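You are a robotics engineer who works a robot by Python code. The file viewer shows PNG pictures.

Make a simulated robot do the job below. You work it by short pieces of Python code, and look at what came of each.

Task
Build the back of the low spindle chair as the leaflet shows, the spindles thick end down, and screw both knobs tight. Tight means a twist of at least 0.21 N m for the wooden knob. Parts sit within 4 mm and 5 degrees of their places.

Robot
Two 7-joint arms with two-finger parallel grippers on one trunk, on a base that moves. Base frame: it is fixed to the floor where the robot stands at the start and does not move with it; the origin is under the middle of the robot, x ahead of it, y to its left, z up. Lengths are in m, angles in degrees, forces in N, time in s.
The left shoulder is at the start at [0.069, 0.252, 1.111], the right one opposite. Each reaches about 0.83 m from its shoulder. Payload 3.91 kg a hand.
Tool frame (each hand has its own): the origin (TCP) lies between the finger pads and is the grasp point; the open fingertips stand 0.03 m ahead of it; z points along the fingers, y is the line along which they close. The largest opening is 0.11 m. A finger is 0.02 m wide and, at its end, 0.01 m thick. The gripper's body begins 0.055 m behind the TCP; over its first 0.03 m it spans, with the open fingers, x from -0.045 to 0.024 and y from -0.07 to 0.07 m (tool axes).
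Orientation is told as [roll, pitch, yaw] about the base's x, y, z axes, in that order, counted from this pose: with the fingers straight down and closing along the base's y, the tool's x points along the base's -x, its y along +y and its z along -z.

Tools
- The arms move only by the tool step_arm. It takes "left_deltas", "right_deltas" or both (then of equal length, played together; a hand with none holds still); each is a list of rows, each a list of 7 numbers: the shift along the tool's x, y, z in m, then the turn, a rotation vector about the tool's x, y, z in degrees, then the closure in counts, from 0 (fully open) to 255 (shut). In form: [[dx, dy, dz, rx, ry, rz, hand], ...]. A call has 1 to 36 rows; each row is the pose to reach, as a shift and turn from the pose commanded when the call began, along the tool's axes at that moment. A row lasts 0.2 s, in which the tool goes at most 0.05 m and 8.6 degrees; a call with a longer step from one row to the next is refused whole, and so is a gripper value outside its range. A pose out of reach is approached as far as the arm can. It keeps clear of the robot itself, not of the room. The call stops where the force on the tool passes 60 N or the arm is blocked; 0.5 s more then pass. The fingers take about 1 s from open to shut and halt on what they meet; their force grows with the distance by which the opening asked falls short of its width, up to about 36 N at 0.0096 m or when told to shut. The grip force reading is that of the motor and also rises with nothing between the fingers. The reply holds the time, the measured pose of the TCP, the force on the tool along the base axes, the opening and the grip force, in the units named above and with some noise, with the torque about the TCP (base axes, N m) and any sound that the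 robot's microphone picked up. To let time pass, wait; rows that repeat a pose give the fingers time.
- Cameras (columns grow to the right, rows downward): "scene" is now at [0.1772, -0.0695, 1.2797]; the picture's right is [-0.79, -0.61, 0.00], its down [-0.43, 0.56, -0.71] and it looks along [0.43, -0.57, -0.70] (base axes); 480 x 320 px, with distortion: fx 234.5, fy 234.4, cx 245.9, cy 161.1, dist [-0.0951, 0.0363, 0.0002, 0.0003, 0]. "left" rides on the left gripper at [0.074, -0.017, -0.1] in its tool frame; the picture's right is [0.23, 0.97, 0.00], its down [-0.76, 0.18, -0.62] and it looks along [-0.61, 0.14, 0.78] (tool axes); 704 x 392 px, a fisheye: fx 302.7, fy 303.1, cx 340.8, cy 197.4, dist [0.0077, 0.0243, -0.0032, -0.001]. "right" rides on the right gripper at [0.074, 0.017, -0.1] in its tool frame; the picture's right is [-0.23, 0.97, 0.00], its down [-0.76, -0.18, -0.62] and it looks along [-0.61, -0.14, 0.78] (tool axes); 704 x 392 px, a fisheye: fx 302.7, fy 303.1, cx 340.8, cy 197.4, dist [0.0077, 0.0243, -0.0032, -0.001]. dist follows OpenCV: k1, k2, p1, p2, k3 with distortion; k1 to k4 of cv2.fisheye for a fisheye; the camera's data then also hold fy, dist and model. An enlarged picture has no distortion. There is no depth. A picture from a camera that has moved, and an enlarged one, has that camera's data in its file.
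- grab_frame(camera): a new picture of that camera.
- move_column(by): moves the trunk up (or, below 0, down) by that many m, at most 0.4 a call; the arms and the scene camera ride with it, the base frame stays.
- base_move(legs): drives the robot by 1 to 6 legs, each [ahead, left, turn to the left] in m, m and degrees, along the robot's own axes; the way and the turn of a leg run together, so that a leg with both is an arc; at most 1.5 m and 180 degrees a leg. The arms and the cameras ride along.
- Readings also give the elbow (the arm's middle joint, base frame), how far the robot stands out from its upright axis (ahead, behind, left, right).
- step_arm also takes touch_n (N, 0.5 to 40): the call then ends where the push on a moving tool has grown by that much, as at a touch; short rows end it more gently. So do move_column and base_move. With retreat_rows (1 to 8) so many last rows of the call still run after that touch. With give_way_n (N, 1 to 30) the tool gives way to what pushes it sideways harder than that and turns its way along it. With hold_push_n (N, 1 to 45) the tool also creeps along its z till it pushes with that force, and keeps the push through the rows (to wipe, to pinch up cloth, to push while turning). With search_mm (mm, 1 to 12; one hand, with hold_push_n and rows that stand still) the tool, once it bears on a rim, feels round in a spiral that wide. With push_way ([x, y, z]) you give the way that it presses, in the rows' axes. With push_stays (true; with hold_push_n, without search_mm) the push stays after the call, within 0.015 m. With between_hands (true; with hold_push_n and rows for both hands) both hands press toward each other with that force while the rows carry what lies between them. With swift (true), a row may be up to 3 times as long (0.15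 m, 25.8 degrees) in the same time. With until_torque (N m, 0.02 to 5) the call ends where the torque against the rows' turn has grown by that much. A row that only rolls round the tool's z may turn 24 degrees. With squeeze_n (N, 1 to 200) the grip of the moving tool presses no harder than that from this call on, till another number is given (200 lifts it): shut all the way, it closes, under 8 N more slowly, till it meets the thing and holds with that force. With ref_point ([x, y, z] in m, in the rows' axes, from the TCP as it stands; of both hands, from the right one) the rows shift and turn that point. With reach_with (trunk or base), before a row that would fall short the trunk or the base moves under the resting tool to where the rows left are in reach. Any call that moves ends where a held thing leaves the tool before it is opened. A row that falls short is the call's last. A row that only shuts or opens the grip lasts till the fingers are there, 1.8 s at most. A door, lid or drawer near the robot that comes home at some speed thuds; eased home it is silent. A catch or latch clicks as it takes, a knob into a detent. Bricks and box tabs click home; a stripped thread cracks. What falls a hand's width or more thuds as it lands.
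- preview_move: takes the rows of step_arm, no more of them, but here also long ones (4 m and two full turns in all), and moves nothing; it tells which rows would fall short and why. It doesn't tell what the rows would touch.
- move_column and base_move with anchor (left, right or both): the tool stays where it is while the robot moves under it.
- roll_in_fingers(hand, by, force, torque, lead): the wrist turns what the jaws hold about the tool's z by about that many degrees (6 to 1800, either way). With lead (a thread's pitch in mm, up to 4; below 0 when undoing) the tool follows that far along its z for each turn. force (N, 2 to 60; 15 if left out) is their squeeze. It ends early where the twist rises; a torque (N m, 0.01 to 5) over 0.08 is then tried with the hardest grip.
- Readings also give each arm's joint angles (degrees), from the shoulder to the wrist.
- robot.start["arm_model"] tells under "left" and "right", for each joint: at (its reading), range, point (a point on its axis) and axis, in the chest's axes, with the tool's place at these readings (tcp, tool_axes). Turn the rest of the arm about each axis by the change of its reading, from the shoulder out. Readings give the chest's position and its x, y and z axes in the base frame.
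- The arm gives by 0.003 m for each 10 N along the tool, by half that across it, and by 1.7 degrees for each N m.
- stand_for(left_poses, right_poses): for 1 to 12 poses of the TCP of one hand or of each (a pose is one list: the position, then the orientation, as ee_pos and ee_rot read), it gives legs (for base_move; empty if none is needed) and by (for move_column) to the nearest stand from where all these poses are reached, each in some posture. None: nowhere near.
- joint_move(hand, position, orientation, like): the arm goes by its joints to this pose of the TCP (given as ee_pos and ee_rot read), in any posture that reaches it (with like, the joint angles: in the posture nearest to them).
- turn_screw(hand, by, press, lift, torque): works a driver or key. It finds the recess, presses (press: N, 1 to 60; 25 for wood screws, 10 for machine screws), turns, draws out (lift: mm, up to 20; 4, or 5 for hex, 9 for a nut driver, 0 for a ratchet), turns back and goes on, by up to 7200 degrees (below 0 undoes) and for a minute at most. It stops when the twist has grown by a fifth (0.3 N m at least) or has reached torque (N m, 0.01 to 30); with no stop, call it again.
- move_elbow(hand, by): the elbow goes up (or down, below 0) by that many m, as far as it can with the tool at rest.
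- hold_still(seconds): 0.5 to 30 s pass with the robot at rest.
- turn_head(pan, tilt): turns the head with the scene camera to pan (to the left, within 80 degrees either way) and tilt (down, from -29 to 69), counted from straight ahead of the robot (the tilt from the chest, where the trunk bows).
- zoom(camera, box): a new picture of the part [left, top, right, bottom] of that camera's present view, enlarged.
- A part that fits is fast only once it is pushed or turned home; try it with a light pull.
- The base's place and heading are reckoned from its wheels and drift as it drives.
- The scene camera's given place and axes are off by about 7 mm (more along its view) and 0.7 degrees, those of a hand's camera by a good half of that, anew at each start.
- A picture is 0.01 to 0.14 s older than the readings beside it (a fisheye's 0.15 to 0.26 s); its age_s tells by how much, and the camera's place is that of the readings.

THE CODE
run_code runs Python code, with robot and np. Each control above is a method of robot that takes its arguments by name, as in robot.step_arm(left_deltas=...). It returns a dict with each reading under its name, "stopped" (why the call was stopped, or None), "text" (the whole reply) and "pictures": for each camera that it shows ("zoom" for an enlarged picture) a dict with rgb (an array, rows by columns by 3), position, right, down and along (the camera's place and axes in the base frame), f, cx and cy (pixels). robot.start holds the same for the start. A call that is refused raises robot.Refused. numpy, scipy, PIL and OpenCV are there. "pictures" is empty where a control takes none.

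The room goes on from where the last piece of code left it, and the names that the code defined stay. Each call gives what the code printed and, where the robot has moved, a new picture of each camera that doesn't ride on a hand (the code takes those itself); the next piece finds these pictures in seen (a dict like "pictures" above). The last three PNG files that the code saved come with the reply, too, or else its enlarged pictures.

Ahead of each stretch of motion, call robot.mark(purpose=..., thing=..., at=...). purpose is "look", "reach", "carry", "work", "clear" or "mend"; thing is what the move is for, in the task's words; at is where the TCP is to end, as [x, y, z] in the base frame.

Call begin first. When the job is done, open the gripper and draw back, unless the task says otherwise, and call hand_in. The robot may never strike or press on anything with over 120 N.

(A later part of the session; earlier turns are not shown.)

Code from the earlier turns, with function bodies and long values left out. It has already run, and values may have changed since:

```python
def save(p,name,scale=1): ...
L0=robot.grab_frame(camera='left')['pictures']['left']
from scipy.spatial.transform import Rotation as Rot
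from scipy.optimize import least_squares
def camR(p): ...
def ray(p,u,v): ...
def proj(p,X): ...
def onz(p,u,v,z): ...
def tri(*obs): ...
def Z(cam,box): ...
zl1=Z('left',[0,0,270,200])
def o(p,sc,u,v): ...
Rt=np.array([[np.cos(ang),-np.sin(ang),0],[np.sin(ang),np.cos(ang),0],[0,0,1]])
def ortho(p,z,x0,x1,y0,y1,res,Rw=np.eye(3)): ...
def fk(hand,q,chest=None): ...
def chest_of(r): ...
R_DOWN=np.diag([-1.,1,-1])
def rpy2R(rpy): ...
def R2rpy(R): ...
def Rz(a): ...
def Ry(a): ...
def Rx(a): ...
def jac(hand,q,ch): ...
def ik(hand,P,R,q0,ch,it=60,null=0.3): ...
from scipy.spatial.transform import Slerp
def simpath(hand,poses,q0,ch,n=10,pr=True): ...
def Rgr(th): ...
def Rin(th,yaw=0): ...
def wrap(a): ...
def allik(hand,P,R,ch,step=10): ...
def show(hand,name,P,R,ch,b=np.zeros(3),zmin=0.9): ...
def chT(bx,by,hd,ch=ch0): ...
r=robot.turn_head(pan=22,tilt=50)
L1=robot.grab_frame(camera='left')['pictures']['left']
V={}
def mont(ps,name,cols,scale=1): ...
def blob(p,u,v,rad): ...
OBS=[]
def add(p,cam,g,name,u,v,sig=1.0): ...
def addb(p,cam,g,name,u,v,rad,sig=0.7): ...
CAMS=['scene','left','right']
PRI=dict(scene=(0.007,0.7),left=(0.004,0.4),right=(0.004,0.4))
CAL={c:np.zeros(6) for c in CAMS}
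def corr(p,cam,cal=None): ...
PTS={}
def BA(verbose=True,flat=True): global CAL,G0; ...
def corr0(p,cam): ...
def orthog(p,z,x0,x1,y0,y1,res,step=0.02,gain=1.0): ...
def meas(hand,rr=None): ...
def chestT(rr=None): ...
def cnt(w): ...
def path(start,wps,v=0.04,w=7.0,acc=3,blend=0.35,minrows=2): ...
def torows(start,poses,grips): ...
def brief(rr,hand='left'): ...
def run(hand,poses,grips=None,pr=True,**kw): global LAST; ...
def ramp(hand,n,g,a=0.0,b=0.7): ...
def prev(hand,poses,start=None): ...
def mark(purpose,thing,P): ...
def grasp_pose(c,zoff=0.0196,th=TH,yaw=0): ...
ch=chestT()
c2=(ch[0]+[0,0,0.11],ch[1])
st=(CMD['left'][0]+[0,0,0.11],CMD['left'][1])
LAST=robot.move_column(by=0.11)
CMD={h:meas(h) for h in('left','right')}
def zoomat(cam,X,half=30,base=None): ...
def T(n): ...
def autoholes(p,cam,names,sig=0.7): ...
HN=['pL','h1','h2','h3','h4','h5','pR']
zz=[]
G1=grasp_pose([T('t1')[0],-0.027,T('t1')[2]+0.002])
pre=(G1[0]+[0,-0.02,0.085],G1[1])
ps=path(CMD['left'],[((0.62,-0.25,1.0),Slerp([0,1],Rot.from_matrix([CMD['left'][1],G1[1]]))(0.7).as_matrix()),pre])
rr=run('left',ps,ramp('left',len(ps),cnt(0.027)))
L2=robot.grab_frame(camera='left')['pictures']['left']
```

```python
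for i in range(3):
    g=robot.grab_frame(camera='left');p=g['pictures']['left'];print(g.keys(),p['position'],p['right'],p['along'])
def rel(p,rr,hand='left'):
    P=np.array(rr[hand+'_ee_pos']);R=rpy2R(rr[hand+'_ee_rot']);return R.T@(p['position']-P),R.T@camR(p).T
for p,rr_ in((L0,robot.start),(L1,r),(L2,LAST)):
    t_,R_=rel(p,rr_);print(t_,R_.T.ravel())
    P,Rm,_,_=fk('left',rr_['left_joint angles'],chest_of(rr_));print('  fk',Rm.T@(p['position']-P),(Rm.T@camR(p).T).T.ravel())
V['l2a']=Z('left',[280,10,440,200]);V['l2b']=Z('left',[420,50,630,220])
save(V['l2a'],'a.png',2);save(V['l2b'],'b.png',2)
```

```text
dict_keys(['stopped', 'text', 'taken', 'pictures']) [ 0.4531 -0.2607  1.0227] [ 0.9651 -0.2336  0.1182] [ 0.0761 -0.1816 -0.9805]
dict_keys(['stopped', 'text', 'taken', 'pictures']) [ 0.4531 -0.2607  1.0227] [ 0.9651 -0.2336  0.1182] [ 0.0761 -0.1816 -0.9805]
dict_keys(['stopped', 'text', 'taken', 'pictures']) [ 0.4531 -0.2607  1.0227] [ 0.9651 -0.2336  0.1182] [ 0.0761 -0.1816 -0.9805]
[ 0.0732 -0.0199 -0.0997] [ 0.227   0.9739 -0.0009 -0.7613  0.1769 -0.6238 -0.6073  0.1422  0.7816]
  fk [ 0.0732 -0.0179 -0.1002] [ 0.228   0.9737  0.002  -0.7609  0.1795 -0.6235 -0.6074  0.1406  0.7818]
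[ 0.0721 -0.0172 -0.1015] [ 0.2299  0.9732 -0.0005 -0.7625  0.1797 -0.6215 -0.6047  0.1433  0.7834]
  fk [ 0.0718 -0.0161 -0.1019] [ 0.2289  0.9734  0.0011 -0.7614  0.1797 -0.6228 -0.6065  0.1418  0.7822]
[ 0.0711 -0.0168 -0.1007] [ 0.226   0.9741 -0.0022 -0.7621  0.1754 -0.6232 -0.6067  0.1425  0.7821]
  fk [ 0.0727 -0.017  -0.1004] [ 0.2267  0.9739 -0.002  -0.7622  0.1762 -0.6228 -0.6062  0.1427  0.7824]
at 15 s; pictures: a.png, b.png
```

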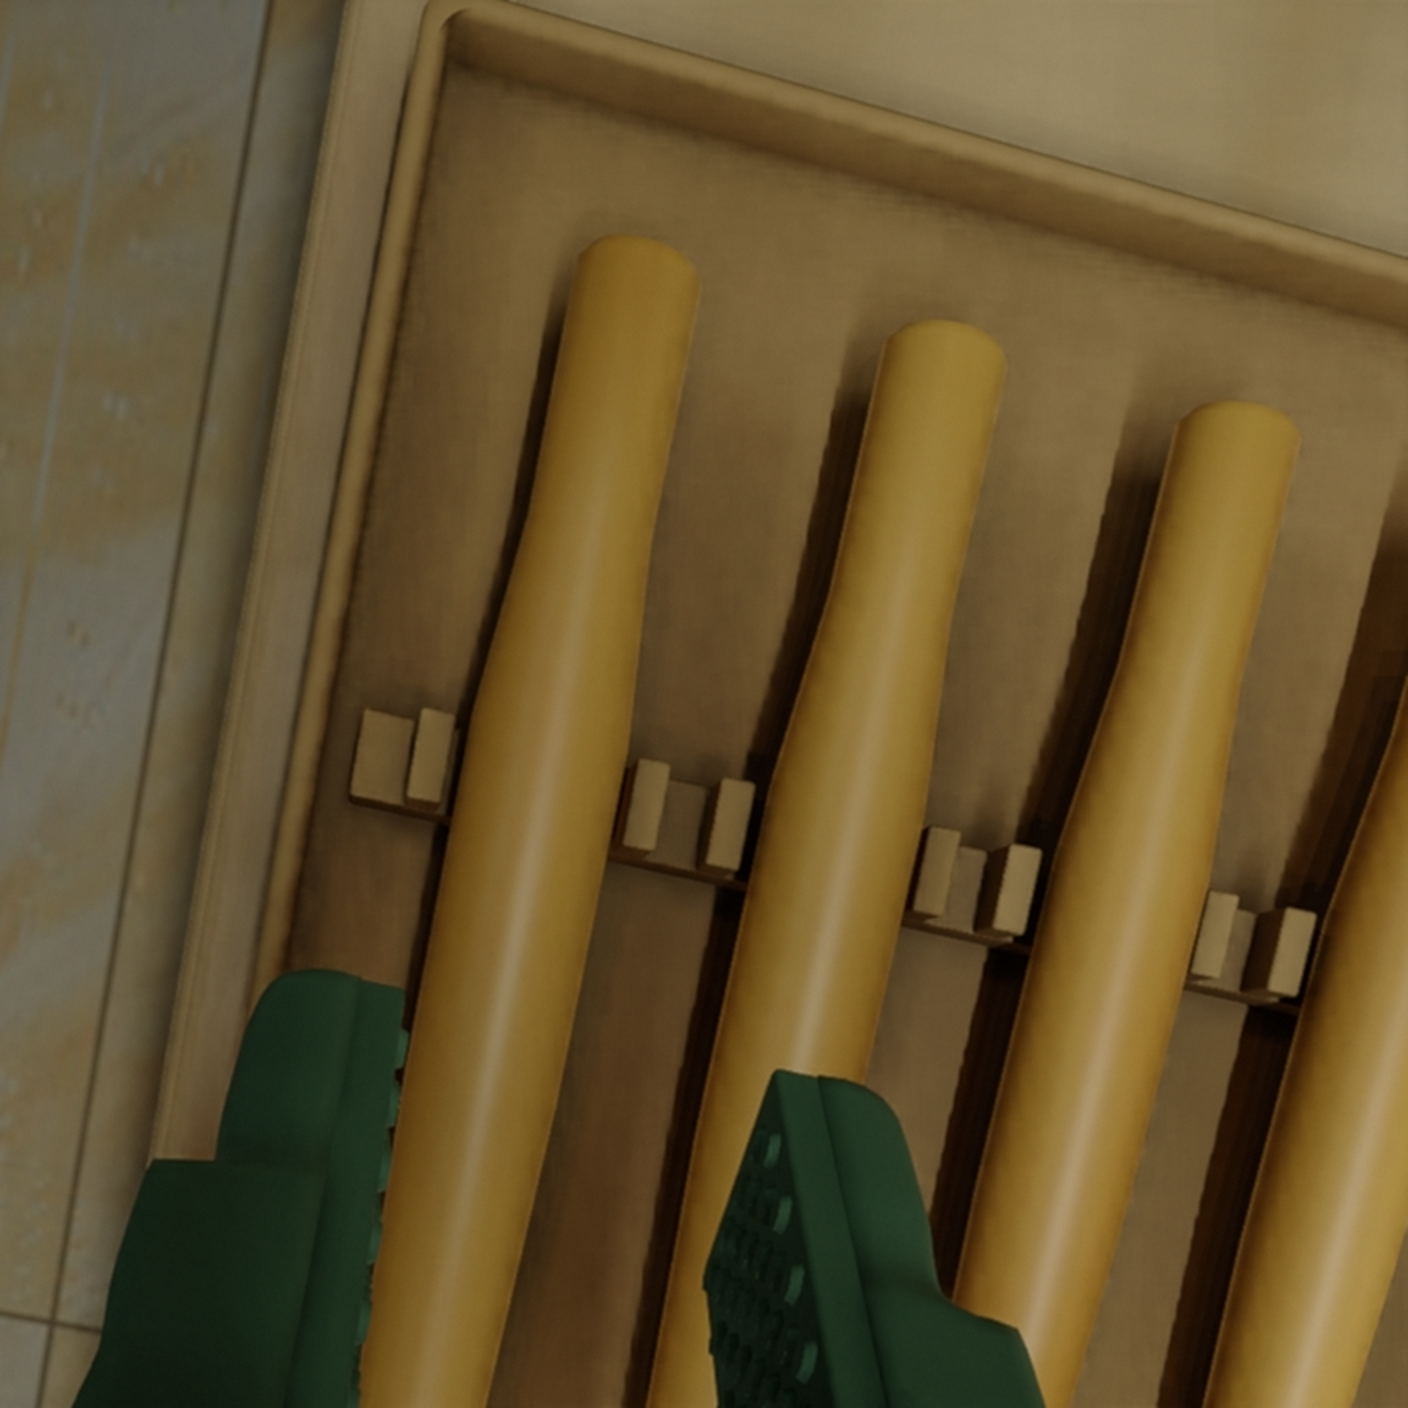

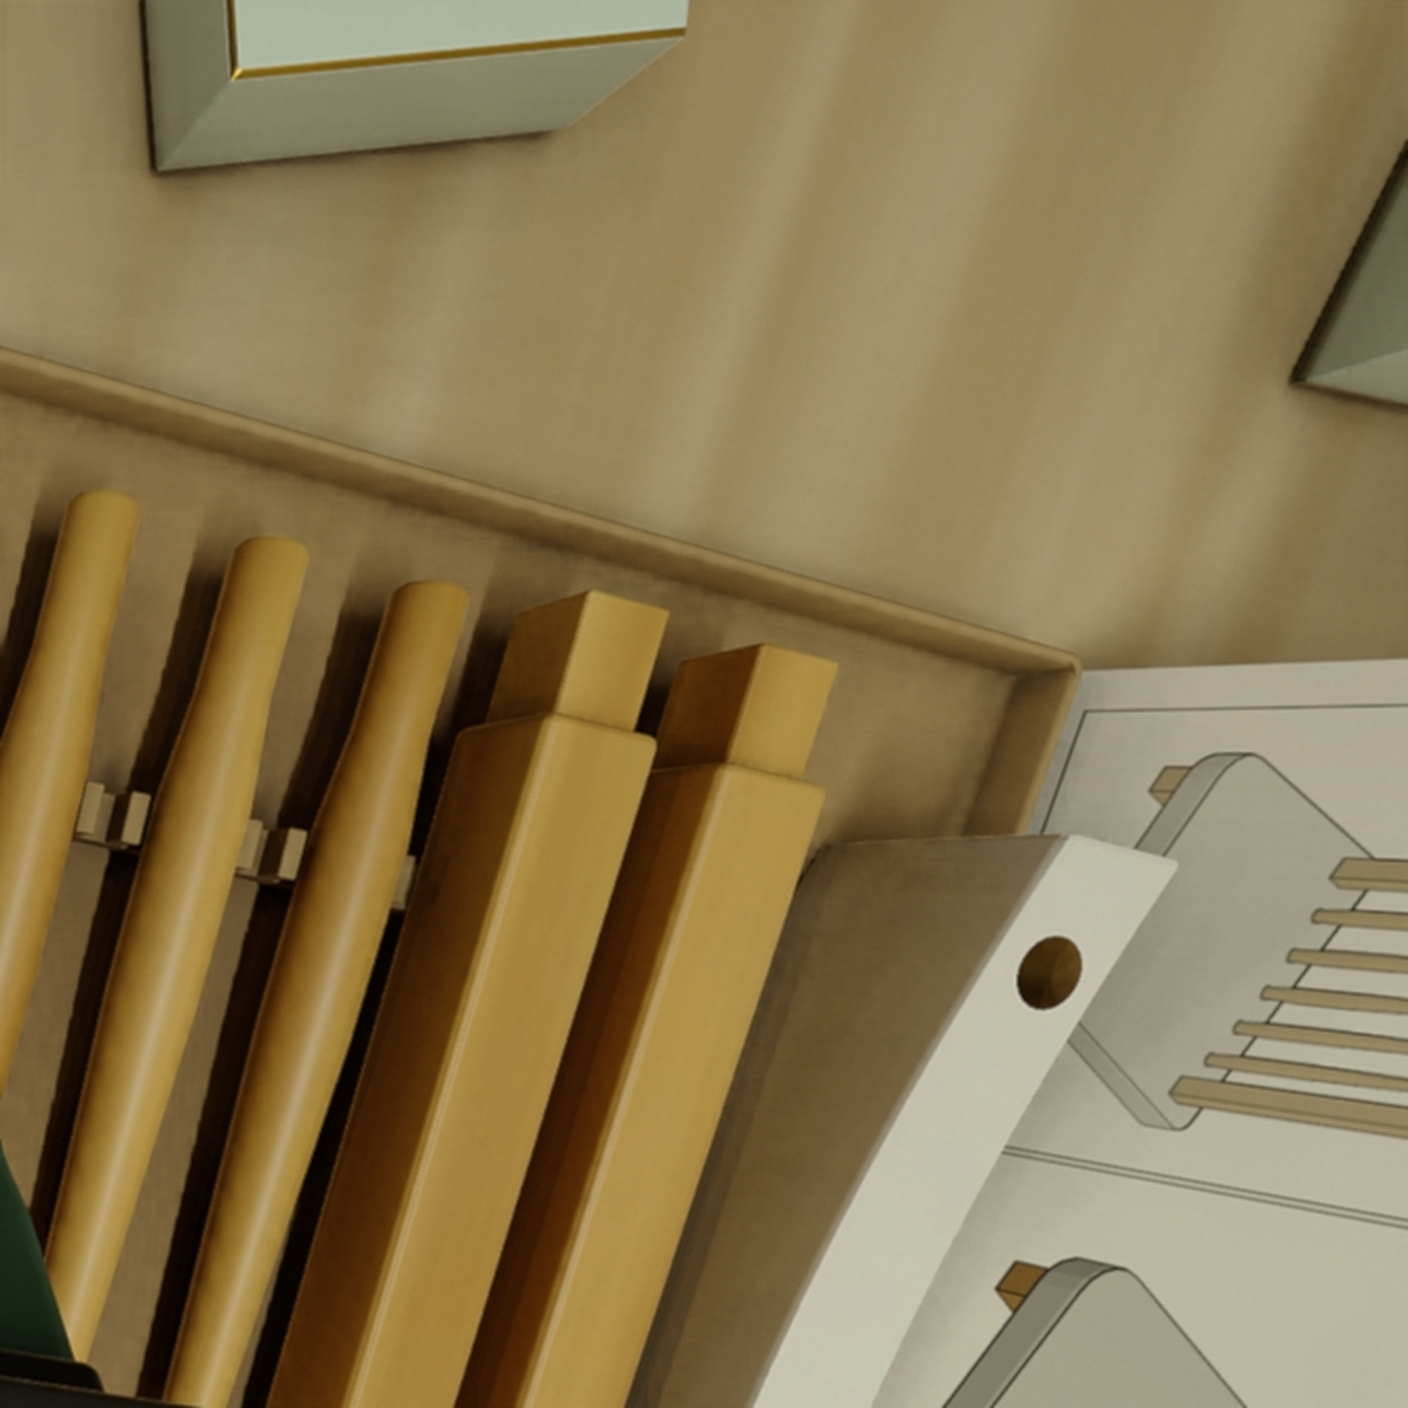

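```python
for n,(u,v) in dict(b1=(638,277),b2=(945,358),b3=(1238,436)).items(): add(V['l2a'],'left',1,n,*o(None,2,u,v)[1:],2.5)
for n,(u,v) in dict(b3=(104,510),b4=(272,555),b5=(431,598),rL=(1049,972)).items(): add(V['l2b'],'left',1,n,*o(None,2,u,v)[1:],1.5 if n[0]=='b' else 0.7)
POSE_SD=(0.0007,0.15)
def pkey(b): return (b['cam'],)+tuple(np.round(b['p']['position'],4))
PERR={}
def corr(p,cam,cal=None,pe=None):
    e=(CAL if cal is None else cal)[cam]
    if pe is None: pe=PERR.get((cam,)+tuple(np.round(p['position'],4)),0)
    e=e+pe;Rc=camR(p).T
    R2=Rc@Rot.from_rotvec(e[3:]).as_matrix();q=dict(p)
    q['position']=np.array(p['position'])+Rc@e[:3];q['right'],q['down'],q['along']=R2.T
    return q
EXTRA=[]
def BA(verbose=True):
    global CAL,G0,PERR
    names=sorted({b['n'] for b in OBS if len({pkey(c) for c in OBS if c['n']==b['n']})>1})
    obs=[b for b in OBS if b['n'] in names]
    X0=[PTS[n] if n in PTS else tri(*[(corr(b['p'],b['cam']),b['u'],b['v']) for b in obs if b['n']==n])[0] for n in names]
    pics={};keys=sorted({pkey(b) for b in obs})
    for b in obs: pics.setdefault((b['cam'],b['g'],pkey(b),b['p']['f'],b['p']['cx'],b['p']['cy']),[]).append(b)
    idx={k:[names.index(b['n']) for b in bs] for k,bs in pics.items()}
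    hs=[names.index(n) for n in HN];nk=len(keys)
    def un(x): return {c:x[6*i:6*i+6] for i,c in enumerate(CAMS)},x[18:21],x[21:21+6*nk].reshape(-1,6),x[21+6*nk:].reshape(-1,3)
    def res(x,split=False):
        cal,g,pe,X=un(x);out=[];lab=[]
        for key,bs in pics.items():
            P=X[idx[key]]
            if key[1]==0: P=(P-[0,-0.6,0])@Rz(np.degrees(g[2])).T+[g[0],g[1]-0.6,0]
            uv=proj(corr(bs[0]['p'],key[0],cal,pe[keys.index(key[2])]),P)
            e=(uv-np.array([[b['u'],b['v']] for b in bs]))/np.array([[b['s']] for b in bs]);out.append(e.ravel())
            if split: lab+=[(key[0],key[1],b['n'],np.round(k,1)) for b,k in zip(bs,e)]
        if split: return lab
        for c in CAMS: out+=[cal[c][:3]/PRI[c][0],cal[c][3:]/np.radians(PRI[c][1])]
        out.append(g/[0.02,0.02,0.03]);out+=[(pe[:,:3]/POSE_SD[0]).ravel(),(pe[:,3:]/np.radians(POSE_SD[1])).ravel()]
        out.append((X[hs,2]-X[hs,2].mean())/0.0002)
        D={n:X[i] for i,n in enumerate(names)}
        for f in EXTRA: out.append(np.ravel(f(cal,D)))
        return np.concatenate(out)
    x0=np.r_[np.concatenate([CAL[c] for c in CAMS]),G0,np.ravel([PERR.get(k,np.zeros(6)) for k in keys]),np.ravel(X0)]
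    s=least_squares(res,x0,x_scale=0.001,loss='soft_l1',f_scale=2,max_nfev=25)
    CAL,G0,pe,X=un(s.x);cov=np.linalg.inv(s.jac.T@s.jac);sd=np.sqrt(np.diag(cov));PERR=dict(zip(keys,pe));k0=21+6*nk
    for i,n in enumerate(names): PTS[n]=X[i]
    if verbose:
        print('cost',s.cost,len(s.fun),'G0',G0)
        for i,c in enumerate(CAMS): print(c,np.round(CAL[c][:3]*1000,1),np.round(np.degrees(CAL[c][3:]),2),'sd',np.round(sd[6*i:6*i+3]*1000,1),np.round(np.degrees(sd[6*i+3:6*i+6]),2))
        for k in keys: print('  ',k[0],np.array(k[1:]),np.round(PERR[k][:3]*1000,1),np.round(np.degrees(PERR[k][3:]),2))
        for i,n in enumerate(names): print(n,Rt.T@X[i],np.round(sd[k0+3*i:k0+3+3*i]*1000,1))
        print([l for l in res(s.x,True) if np.abs(l[3]).max()>2])
def level(cal,D):
    out=[]
    for grp in(['b1','b2','b3','b4','b5'],['t1','t2','t3','t4','t5'],['k1','k2'],['st1','st2'],['rL','rR']):
        z=np.array([D[n][2] for n in grp]);out+=list((z-z.mean())/0.0003)
    return out
EXTRA=[level]
BA()
MT=np.array([0.0725,-0.0173,-0.1005]);MR=Rot.from_matrix([rel(p,rr_)[1] for p,rr_ in((L0,robot.start),(L1,r),(L2,LAST))]).mean().as_matrix()
def toolcam(p,cal=None):
    q=dict(p);q['position']=MT;q['right'],q['down'],q['along']=MR.T
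    return corr(q,'left',cal,np.zeros(6))
FO=[(V['l2a'],(0.01,0.01345,0.03),o(None,2,779,1070)[1:]),(V['l2a'],(-0.01,0.01345,0.03),o(None,2,705,1283)[1:]),(V['l2a'],(0.01,-0.01345,0.03),o(None,2,405,990)[1:]),
    (V['l1b'],(0.01,0.05515,0.03),(215,467)),(V['l1b'],(-0.01,0.05515,0.03),(149,581)),(zl1,(0.01,-0.05515,0.03),o(None,2,1148,1217)[1:])]
for p,X,uv in FO:
    q=toolcam(p);o_,d=ray(q,*uv);print(X,proj(q,X)[0]-uv,'on z=.03:',o_+d*(0.03-o_[2])/d[2])
```

```text
cost 23.55958789062418 344 G0 [-0.0001  0.0099 -0.0032]
scene [ 1.2  8.1 -2.7] [-0.7  -0.09  0.21] sd [2.  2.7 2.1] [0.2  0.17 0.15]
left [-0.5 -0.9  1.3] [ 0.07 -0.07 -0.11] sd [1.3 1.9 2.5] [0.19 0.13 0.15]
right [ 2.5  6.9 -0.7] [-0.29 -0.32  0.1 ] sd [2.1 2.8 2.6] [0.25 0.14 0.15]
   left [ 0.2606 -0.8665  1.2945] [ 0.3  0.2 -0. ] [-0.09  0.13  0.01]
   left [ 0.2617 -0.8669  1.1868] [-0.1 -0.1 -0.2] [ 0.05  0.04 -0.17]
   left [ 0.4054 -0.034   1.1857] [-0.2 -0.1 -0.1] [ 0.03 -0.05  0.03]
   left [ 0.4531 -0.2607  1.0227] [ 0.  -0.1  0.3] [ 0.02 -0.13  0.09]
   right [-0.1171 -1.0779  1.1846] [-0.   0.3  0.1] [-0.07 -0.04  0.22]
   right [-0.1154 -1.0792  1.2947] [-0.1 -0.3  0. ] [ 0.12 -0.03 -0.11]
   right [ 0.2143 -0.4218  1.1847] [ 0.2  0.1 -0.1] [-0.08  0.03 -0.06]
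   scene [ 0.0691 -0.6561  1.4004] [ 0.  -0.   0.1] [-0.   -0.   -0.03]
   scene [ 0.1276 -0.6967  1.2715] [ 0.   0.1 -0. ] [-0.02 -0.01  0.05]
   scene [ 0.1772 -0.0695  1.2797] [-0.   0.  -0.1] [-0.01  0.01 -0.01]
b1 [0.5367 0.047  0.804 ] [1.5 1.9 3.4]
b2 [0.5716 0.0472 0.804 ] [1.6 1.8 3.4]
b3 [0.6063 0.0473 0.804 ] [1.7 1.7 3.4]
b4 [0.6414 0.0475 0.804 ] [1.8 1.7 3.4]
b5 [0.6764 0.0475 0.804 ] [2.  1.7 3.4]
h1 [ 0.7935 -0.4642  0.8409] [1.3 1.1 3.3]
h2 [ 0.8007 -0.5119  0.8408] [1.4 1.2 3.3]
h3 [ 0.8035 -0.5598  0.8408] [1.4 1.2 3.3]
h4 [ 0.802  -0.6078  0.8409] [1.4 1.3 3.3]
h5 [ 0.7961 -0.6558  0.8408] [1.5 1.3 3.3]
k1 [ 0.5741 -0.255   0.805 ] [1.2 1.3 3.4]
k2 [ 0.6421 -0.236   0.805 ] [1.3 1.2 3.4]
pL [ 0.7818 -0.4155  0.8408] [1.3 1.1 3.3]
pR [ 0.7855 -0.7051  0.8408] [1.5 1.4 3.3]
rL [ 0.8068 -0.0007  0.8305] [1.8 1.4 3.4]
rR [ 0.808  -0.2896  0.8303] [1.4 1.1 3.4]
st1 [ 0.7109 -0.229   0.8064] [1.4 1.2 3.4]
st2 [ 0.7502 -0.2296  0.8064] [1.5 1.2 3.4]
t1 [ 0.5381 -0.1915  0.7983] [1.3 1.5 3.4]
t2 [ 0.5732 -0.1912  0.7983] [1.3 1.4 3.4]
t3 [ 0.6077 -0.191   0.7985] [1.3 1.4 3.4]
t4 [ 0.6424 -0.1909  0.7985] [1.3 1.3 3.4]
t5 [ 0.6775 -0.1907  0.7985] [1.4 1.3 3.4]
[]
(0.01, 0.01345, 0.03) [ -3.5575 -18.8179] on z=.03: [0.0071 0.0149 0.03  ]
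(-0.01, 0.01345, 0.03) [ -2.8564 -18.2714] on z=.03: [-0.0134  0.0149  0.03  ]
(0.01, -0.01345, 0.03) [  8.3016 -16.5422] on z=.03: [ 0.0071 -0.0142  0.03  ]
(0.01, 0.05515, 0.03) [ -0.9619 -22.563 ] on z=.03: [0.0069 0.0568 0.03  ]
(-0.01, 0.05515, 0.03) [ -1.3972 -14.8749] on z=.03: [-0.0124  0.0564  0.03  ]
(0.01, -0.05515, 0.03) [ 2.0071 -5.4412] on z=.03: [ 0.0074 -0.056   0.03  ]
at 15 s; pictures: none, as the robot has not moved
```

```python
def fing(cal,D):
    out=[]
    for p,X,uv in FO:
        q=toolcam(p,cal);o_,d=ray(q,*uv);Y=o_+d*(0.03-o_[2])/d[2]
        out+=[(Y[0]-X[0])/0.0012,(Y[1]-X[1]-np.sign(X[1])*0.0011)/0.0004]
    return out
EXTRA=[level,fing]
BA()
print(np.round(fing(CAL,None),1),toolcam(L2)['position'])
def handpose(p,usepe=True):
    """left hand's pose (table frame) from a picture's camera place"""
    q=corr(p,'left',None,None if usepe else np.zeros(6));t=toolcam(p)
    R=camR(q).T@camR(t);return Rt.T@(q['position']-R@t['position']),Rt.T@R
P,R=handpose(L2);print(P,R2rpy(R));P,R=handpose(L2,False);print(P,R2rpy(R))
save(orthog(corr(V['l2a'],'left'),T('b1')[2]-0.001,0.5,0.63,-0.06,0.08,0.000125,step=0.01,gain=1.4),'a.png')
```

```text
cost 26.218518271821235 356 G0 [-0.0016  0.008  -0.0029]
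scene [ 0.8  9.6 -3.8] [-0.65 -0.04  0.31] sd [1.7 2.1 1.1] [0.2  0.17 0.14]
left [-0.1 -3.3 -0. ] [-0.07 -0.14 -0.04] sd [0.4 0.6 0.7] [0.18 0.12 0.14]
right [ 2.1  5.6 -2. ] [-0.24 -0.39  0.17] sd [1.4 2.4 1.5] [0.25 0.13 0.15]
   left [ 0.2606 -0.8665  1.2945] [ 0.3  0.3 -0.1] [-0.1   0.12  0.04]
   left [ 0.2617 -0.8669  1.1868] [-0.1  0.1 -0.1] [ 0.04  0.04 -0.13]
   left [ 0.4054 -0.034   1.1857] [-0.1  0.1  0. ] [-0.02 -0.03 -0.01]
   left [ 0.4531 -0.2607  1.0227] [-0.2  0.1  0.5] [-0.01 -0.22  0.12]
   right [-0.1171 -1.0779  1.1846] [-0.   0.2  0.1] [-0.06 -0.04  0.22]
   right [-0.1154 -1.0792  1.2947] [-0.1 -0.3  0. ] [ 0.13 -0.03 -0.1 ]
   right [ 0.2143 -0.4218  1.1847] [ 0.2  0.2 -0.2] [-0.11  0.02 -0.06]
   scene [ 0.0691 -0.6561  1.4004] [-0.1 -0.  -0. ] [-0.01 -0.04 -0.03]
   scene [ 0.1276 -0.6967  1.2715] [-0.1  0.1  0. ] [-0.02 -0.04  0.05]
   scene [ 0.1772 -0.0695  1.2797] [ 0.2 -0.  -0.1] [-0.01  0.09 -0.01]
b1 [0.5362 0.0489 0.8039] [1.1 1.3 1.9]
b2 [0.5711 0.049  0.8039] [1.2 1.3 1.9]
b3 [0.6059 0.0489 0.8039] [1.3 1.2 1.9]
b4 [0.641  0.049  0.8039] [1.5 1.2 1.9]
b5 [0.6761 0.0489 0.8039] [1.7 1.2 1.9]
h1 [ 0.7926 -0.464   0.8405] [1.  0.8 1.2]
h2 [ 0.7997 -0.5118  0.8405] [1.1 0.8 1.2]
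h3 [ 0.8024 -0.5598  0.8404] [1.1 0.8 1.2]
h4 [ 0.8008 -0.6078  0.8405] [1.1 0.8 1.2]
h5 [ 0.7947 -0.6559  0.8405] [1.1 0.9 1.2]
k1 [ 0.5735 -0.2538  0.8041] [1.  1.  1.3]
k2 [ 0.6416 -0.235   0.8041] [1.1 1.  1.3]
pL [ 0.781  -0.4153  0.8404] [1.  0.8 1.2]
pR [ 0.784  -0.7052  0.8405] [1.1 0.9 1.2]
rL [0.8071 0.0004 0.83  ] [1.6 1.2 1.3]
rR [ 0.8077 -0.289   0.8298] [1.2 0.9 1.3]
st1 [ 0.7106 -0.2281  0.8057] [1.2 1.  1.3]
st2 [ 0.7499 -0.2288  0.8057] [1.2 1.  1.3]
t1 [ 0.5376 -0.1902  0.7974] [1.1 1.2 1.3]
t2 [ 0.5728 -0.1899  0.7974] [1.1 1.1 1.3]
t3 [ 0.6073 -0.1898  0.7976] [1.2 1.1 1.3]
t4 [ 0.642  -0.1897  0.7976] [1.2 1.  1.3]
t5 [ 0.6772 -0.1896  0.7976] [1.2 1.  1.3]
[]
[-0.4  0.  -0.8 -0.1 -0.3  0.2 -0.6  0.3  0.  -0.7  0.   0.2] [ 0.075  -0.018  -0.0985]
[ 0.538  -0.0575  0.8989] [ -0.0175  30.0547 -90.1744]
[ 0.5385 -0.0571  0.8994] [  0.2063  30.0865 -89.9091]
at 15 s; pictures: a.png
```

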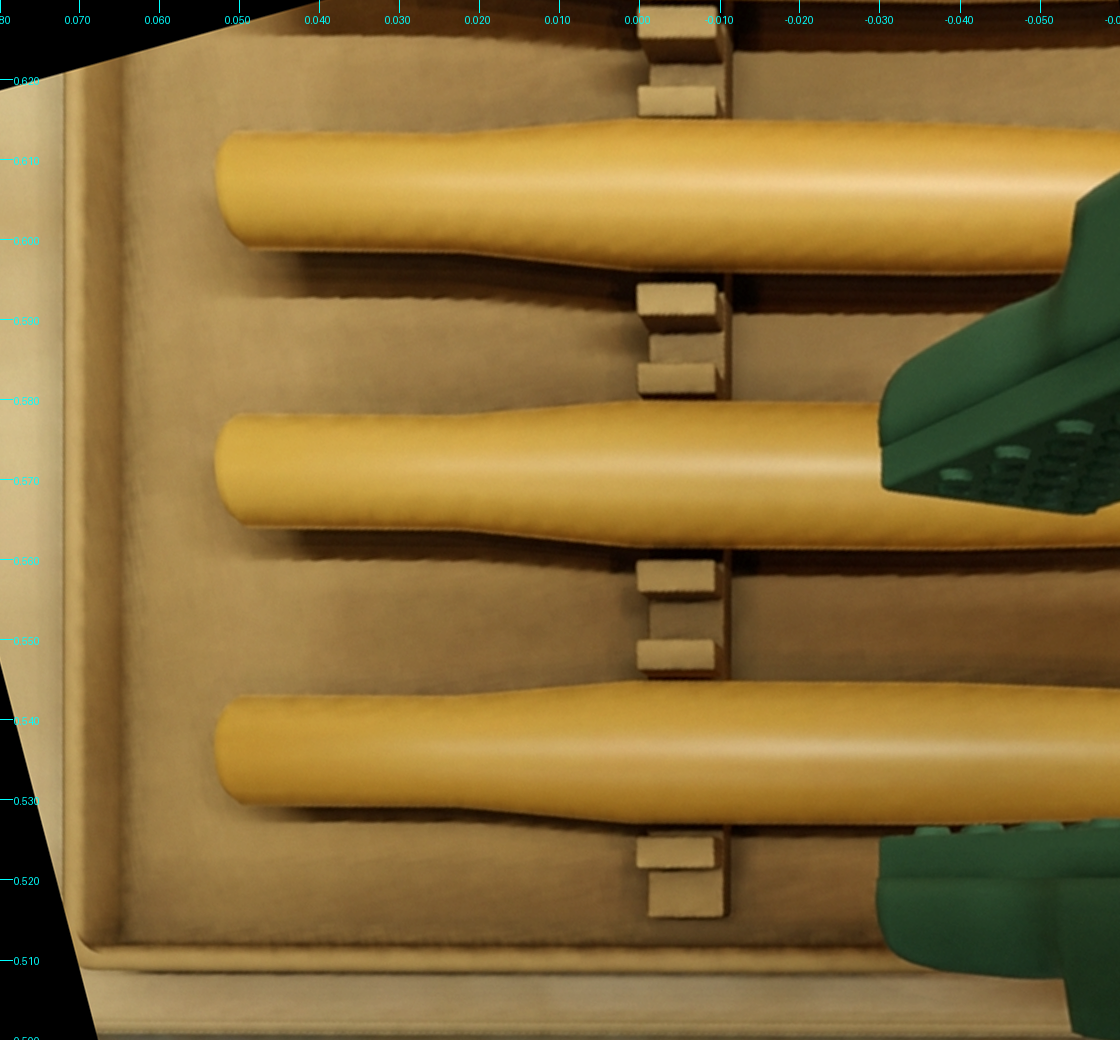

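```python
def snap(cam='left'): return robot.grab_frame(camera=cam)['pictures'][cam]
def sync():
    p=snap();CMD['left']=handpose(p);return p
sync()
def sp_axis(i):
    b=T('b%d'%i);a=np.array([0,np.cos(np.radians(1.55)),np.sin(np.radians(1.55))]);return b,a
b,a=sp_axis(1);c=b-a*0.079
G1=grasp_pose(c,zoff=0.0195,th=31.5);print(G1[0])
ps=path(CMD['left'],[(G1[0]+[0,0,0.03],G1[1])],v=0.03)
rr=run('left',ps,ramp('left',len(ps),cnt(0.0235)))
p=sync();print(CMD['left'][0],R2rpy(CMD['left'][1]))
z=Z('left',[280,0,440,220]);save(orthog(corr(z,'left'),0.8025,0.5,0.6,-0.06,0.07,0.000125,step=0.01,gain=1.4),'a.png');save(z,'b.png',1.5)
```

```text
[ 0.5362 -0.0403  0.8184]
t=16.3 left P=[ 0.5376 -0.0387  0.8487] rpy=[  0.3  31.5 -89.7] F=[ 0.7  1.  -0.3] T=[-0.04  0.01 -0.02] w=0.0242 gf=0.0 q=[85.5, 91.9, -114.7, 116.3, 43.7, -74.7, -36.6] stopped=None
    left joints allow a turn about the tool's z of: [130.0, -200.0]
[ 0.5386 -0.0387  0.8486] [  0.2479  31.4941 -89.7288]
at 16 s; pictures: scene, a.png, b.png
```

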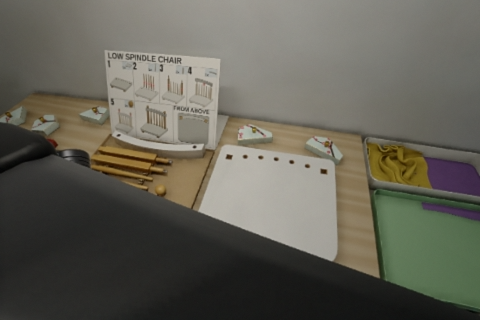

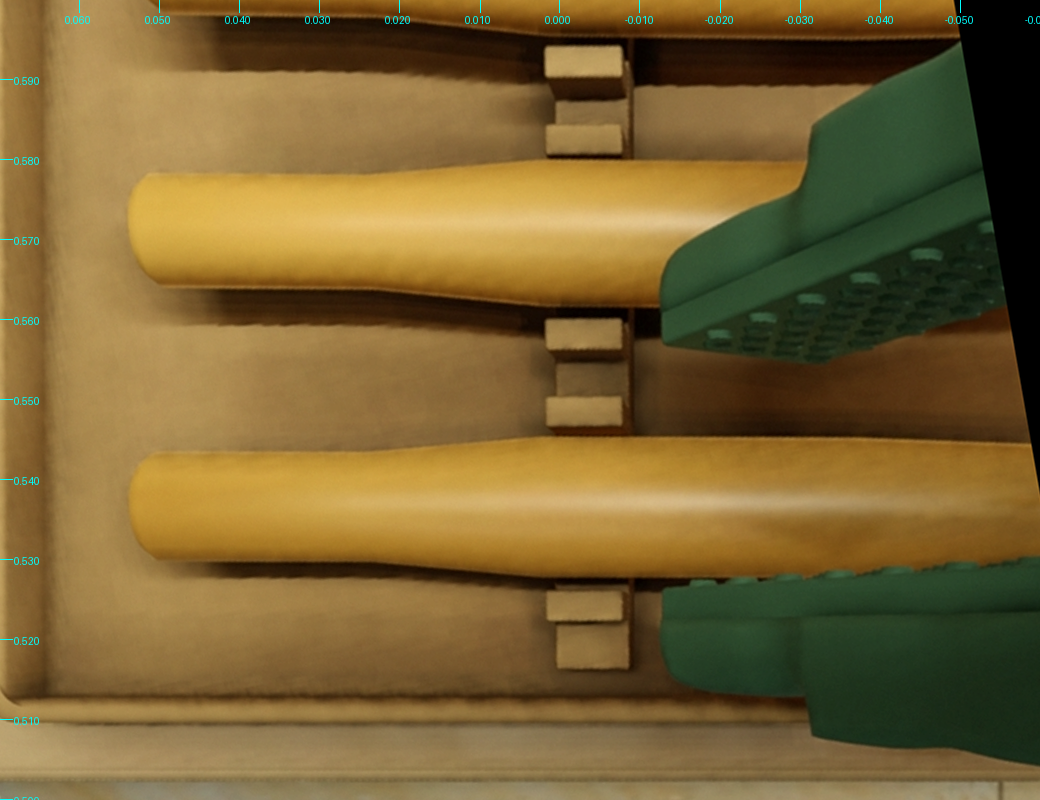

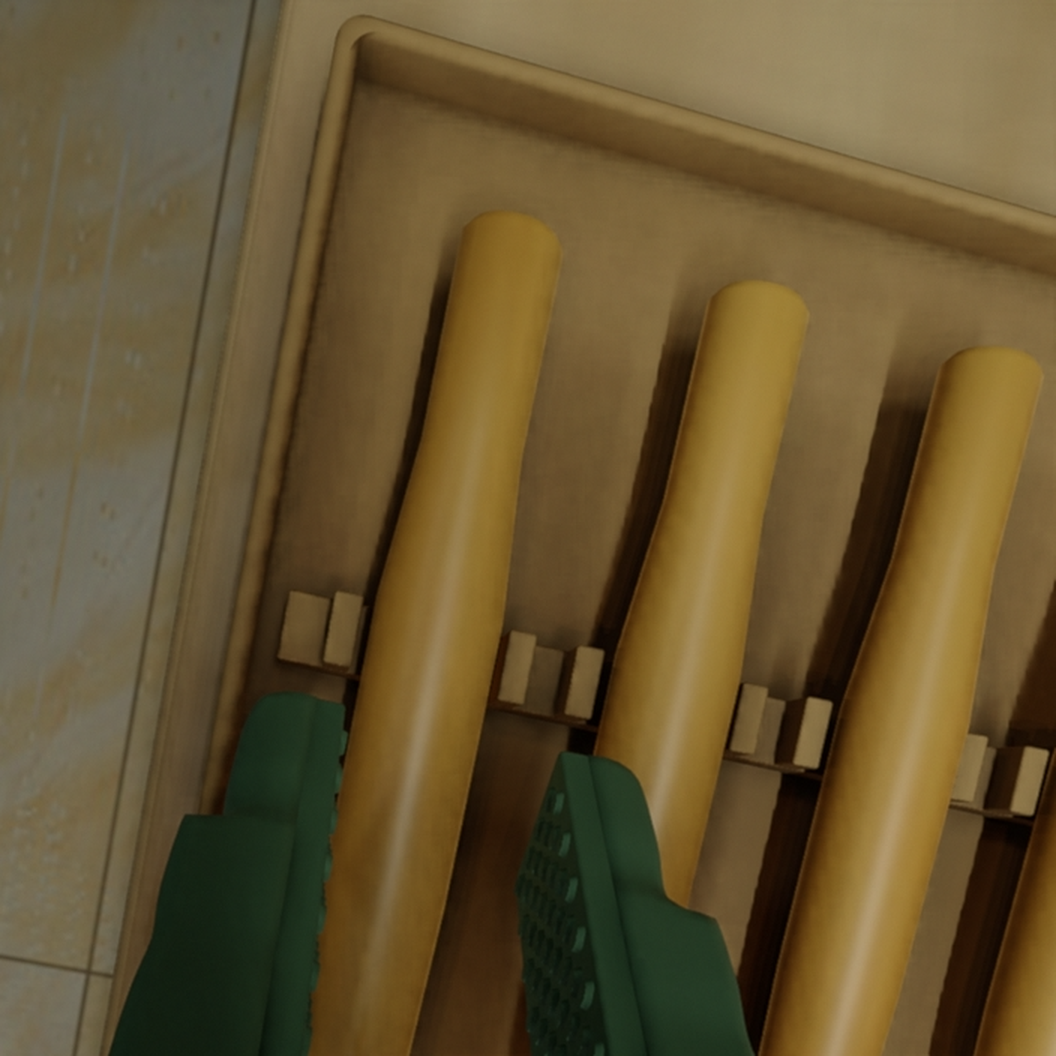

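```python
q=toolcam(z)
for nm,uv in dict(tip_in=(345,703),tip_out=(258,700),thin_out=(240,730),step_in=(224,815),step_out=(186,815),far_out=(112,1050),R_tip=(565,754),R_thin=(645,800),R_stepin=(668,897),R_stepout=(714,918),R_far=(750,1050)).items():
    o_,d=ray(q,*o(None,1.5,*uv)[1:]);print(nm,o_+d*(0.01-o_[0])/d[0])
```

```text
tip_in [ 0.01   -0.0131  0.0298]
tip_out [ 0.01   -0.0228  0.0262]
thin_out [ 0.01   -0.0239  0.0187]
step_in [ 0.01   -0.0233  0.0018]
step_out [ 0.01   -0.0267  0.0005]
far_out [ 0.01   -0.027  -0.0322]
R_tip [0.01   0.0131 0.0287]
R_thin [0.01   0.022  0.0217]
R_stepin [0.01   0.0217 0.0026]
R_stepout [0.01   0.0263 0.0005]
R_far [ 0.01    0.0259 -0.0192]
at 16 s; pictures: none, as the robot has not moved
```

```python
G1=grasp_pose([0.5366,0.050-0.079,0.8018],zoff=0.0195,th=31.5)
P0=CMD['left'][0]
ps=path(CMD['left'],[(np.r_[G1[0][:2],P0[2]-0.008],G1[1]),G1],v=0.008,acc=1)
rr=run('left',ps,touch_n=8)
if not rr['stopped']:
    rr=run('left',[G1],[255])
p=sync();print(CMD['left'][0],R2rpy(CMD['left'][1]))
z=Z('left',[280,0,440,220]);save(z,'b.png',1.5)
```

```text
t=18.1 left P=[ 0.5352 -0.0396  0.8177] rpy=[  0.1  31.6 -89.8] F=[ 0.1  0.4 -1. ] T=[-0.    0.01 -0.01] w=0.0242 gf=0.0 q=[83.2, 87.2, -118.3, 111.9, 42.3, -70.8, -32.5] stopped=None
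    left joints allow a turn about the tool's z of: [140.0, -200.0]
t=18.7 left P=[ 0.5352 -0.0396  0.8175] rpy=[  0.   31.4 -89.8] F=[-0.   0.5  1.1] T=[-0.    0.01 -0.03] w=0.0165 gf=35.9 q=[83.1, 87.2, -118.3, 111.9, 42.4, -70.8, -32.6] stopped=None
    left joints allow a turn about the tool's z of: [140.0, -200.0]
[ 0.5369 -0.0401  0.8187] [ -0.0838  31.5187 -89.8847]
at 19 s; pictures: scene, b.png
```

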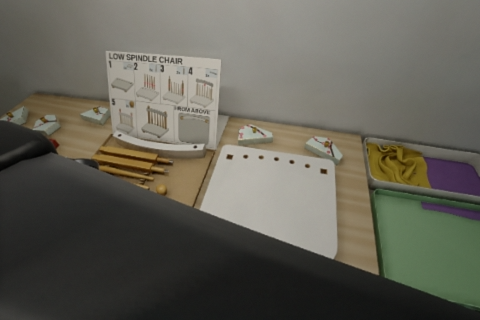

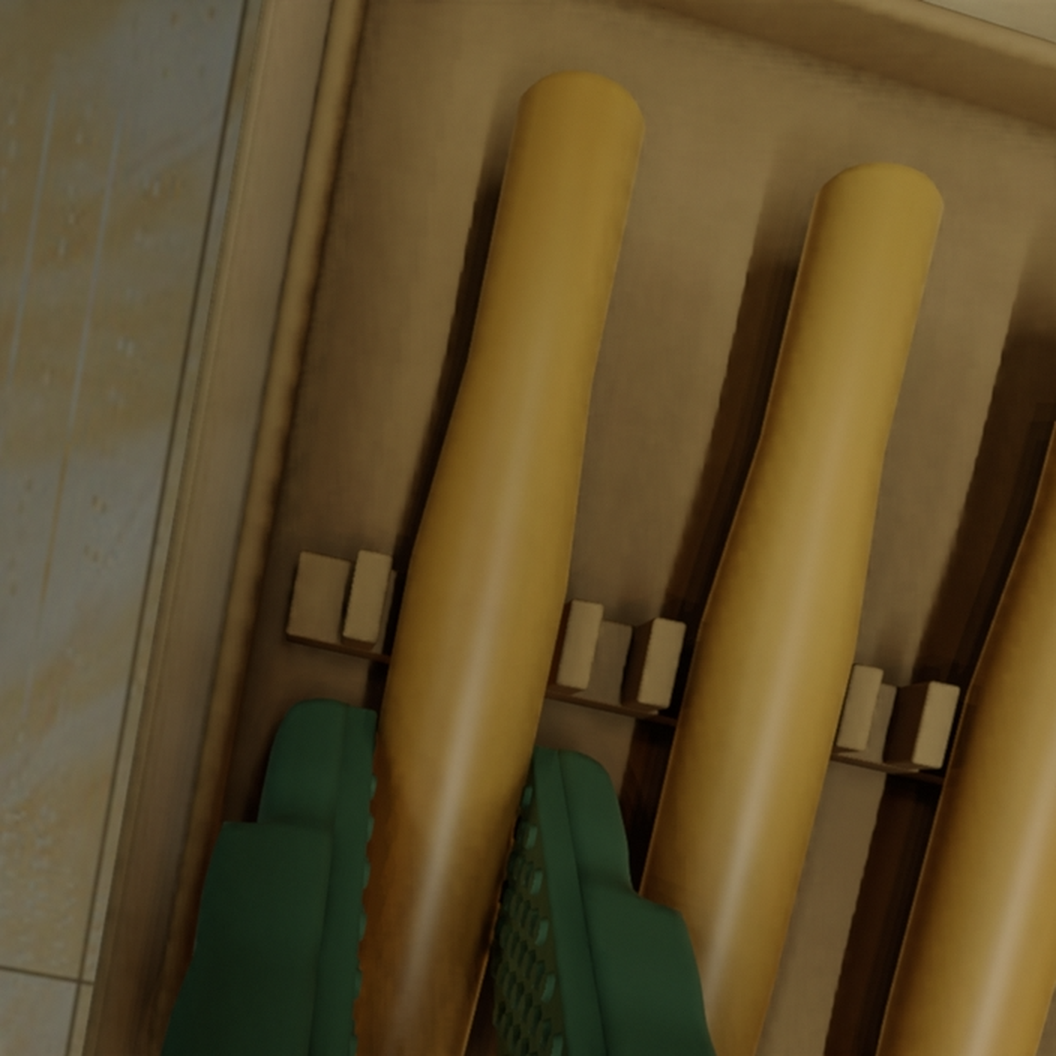

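```python
zg1=z
Pg,Rg=CMD['left']
tipw=Rt.T@onz(corr(z,'left'),*o(None,1.5,582,116)[1:],0.8039);print(tipw)
TIP=Rg.T@(tipw-Pg);AX=Rg.T@sp_axis(1)[1];print(TIP,AX)
def in_pose(hole,h,tip,ax,yaw,th=30):
    R=Rin(th,yaw);a=R@ax;R=Rot.align_vectors([[0,0,-1.]],[a])[0].as_matrix()@R
    return np.array(hole)+[0,0,h]-R@tip,R
def mid(A,B,t): return Slerp([0,1],Rot.from_matrix([A,B]))(t).as_matrix()
I=in_pose(T('h5'),0.015,TIP,AX,-15);print(I[0],R2rpy(I[1]))
def carry_path(G,I):
    return path(G,[(G[0]+[0,0,0.075],G[1]),(np.array([0.64,-0.27,0.99]),mid(G[1],I[1],0.5)),(I[0]+[-0.035,0.03,0.035],I[1]),I],v=0.04,w=7.5,blend=0.45)
ps=carry_path(CMD['left'],I);print(len(ps));prev('left',ps)
for P,R in ps: print(np.round(P+R@TIP,3),np.round(P+R@(TIP-AX*0.24),3),np.round(P+R@MT,3))
```

```text
[0.5366 0.0488 0.8039]
[ 0.0681 -0.0001  0.0591] [0.8664 0.0028 0.4996]
[ 0.7782 -0.6512  0.9439] [ -0.3155 -60.0305 -14.7267]
22
every row is in reach
[0.537 0.049 0.817] [ 0.537 -0.191  0.811] [ 0.52  -0.031  0.956]
[0.537 0.049 0.844] [ 0.537 -0.191  0.837] [ 0.52  -0.031  0.982]
[0.539 0.04  0.874] [ 0.544 -0.2    0.874] [ 0.521 -0.037  1.014]
[0.547 0.012 0.884] [ 0.564 -0.226  0.903] [ 0.525 -0.055  1.029]
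[ 0.557 -0.021  0.889] [ 0.588 -0.256  0.93 ] [ 0.529 -0.077  1.037]
[ 0.568 -0.056  0.894] [ 0.611 -0.283  0.958] [ 0.532 -0.1    1.044]
[ 0.579 -0.091  0.899] [ 0.632 -0.308  0.986] [ 0.536 -0.125  1.05 ]
[ 0.591 -0.128  0.903] [ 0.651 -0.333  1.013] [ 0.54  -0.151  1.053]
[ 0.604 -0.166  0.906] [ 0.669 -0.357  1.037] [ 0.544 -0.18   1.054]
[ 0.617 -0.206  0.908] [ 0.684 -0.381  1.058] [ 0.549 -0.212  1.053]
[ 0.631 -0.247  0.908] [ 0.698 -0.405  1.076] [ 0.553 -0.246  1.049]
[ 0.645 -0.29   0.907] [ 0.71  -0.429  1.091] [ 0.559 -0.282  1.042]
[ 0.659 -0.333  0.905] [ 0.721 -0.455  1.102] [ 0.565 -0.321  1.034]
[ 0.673 -0.378  0.901] [ 0.729 -0.481  1.11 ] [ 0.571 -0.362  1.024]
[ 0.688 -0.423  0.898] [ 0.737 -0.508  1.117] [ 0.578 -0.404  1.013]
[ 0.703 -0.468  0.895] [ 0.744 -0.534  1.122] [ 0.585 -0.447  1.002]
[ 0.718 -0.513  0.893] [ 0.749 -0.559  1.126] [ 0.594 -0.491  0.992]
[ 0.734 -0.557  0.891] [ 0.754 -0.585  1.129] [ 0.603 -0.535  0.981]
[ 0.751 -0.601  0.89 ] [ 0.758 -0.611  1.13 ] [ 0.614 -0.581  0.972]
[ 0.771 -0.635  0.879] [ 0.771 -0.635  1.119] [ 0.631 -0.615  0.955]
[ 0.787 -0.649  0.864] [ 0.787 -0.649  1.104] [ 0.647 -0.629  0.939]
[ 0.795 -0.656  0.855] [ 0.795 -0.656  1.095] [ 0.655 -0.636  0.931]
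at 19 s; pictures: scene
```

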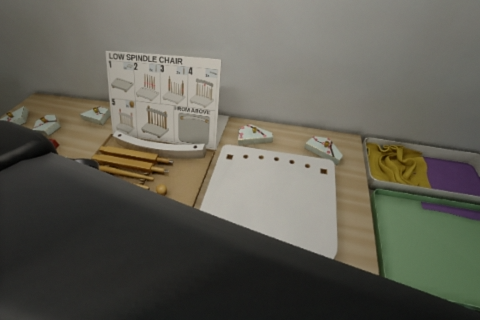

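```python
mark('carry','spindle',I[0]-[0,0,0.037])
rr=run('left',ps)
p=sync();print(CMD['left'][0],R2rpy(CMD['left'][1]),CMD['left'][0]+CMD['left'][1]@TIP)
zi=Z('left',[280,0,440,220]);zi2=Z('left',[220,0,520,100])
zr=zoomat('right',T('h5')+[0,0,0.015],20);zs=zoomat('scene',T('h5')+[0,0,0.08],50)
save(zi,'a.png',1.5);mont([zi2,zr],'b.png',2);save(zs,'c.png',2)
```

```text
t=23.6 left P=[ 0.7743 -0.6523  0.9439] rpy=[ -0.2 -60.2 -14.7] F=[0.7 0.2 0.3] T=[ 0.04 -0.   -0.04] w=0.0165 gf=36.5 q=[82.6, 17.5, -96.8, 94.2, 6.1, -71.3, 92.6] stopped=None
    left joints allow a turn about the tool's z of: [310.0, -140.0]
[ 0.7744 -0.6531  0.9412] [ -0.4439 -60.1478 -14.6905] [ 0.7911 -0.658   0.8527]
at 24 s; pictures: scene, a.png, b.png, c.png
```

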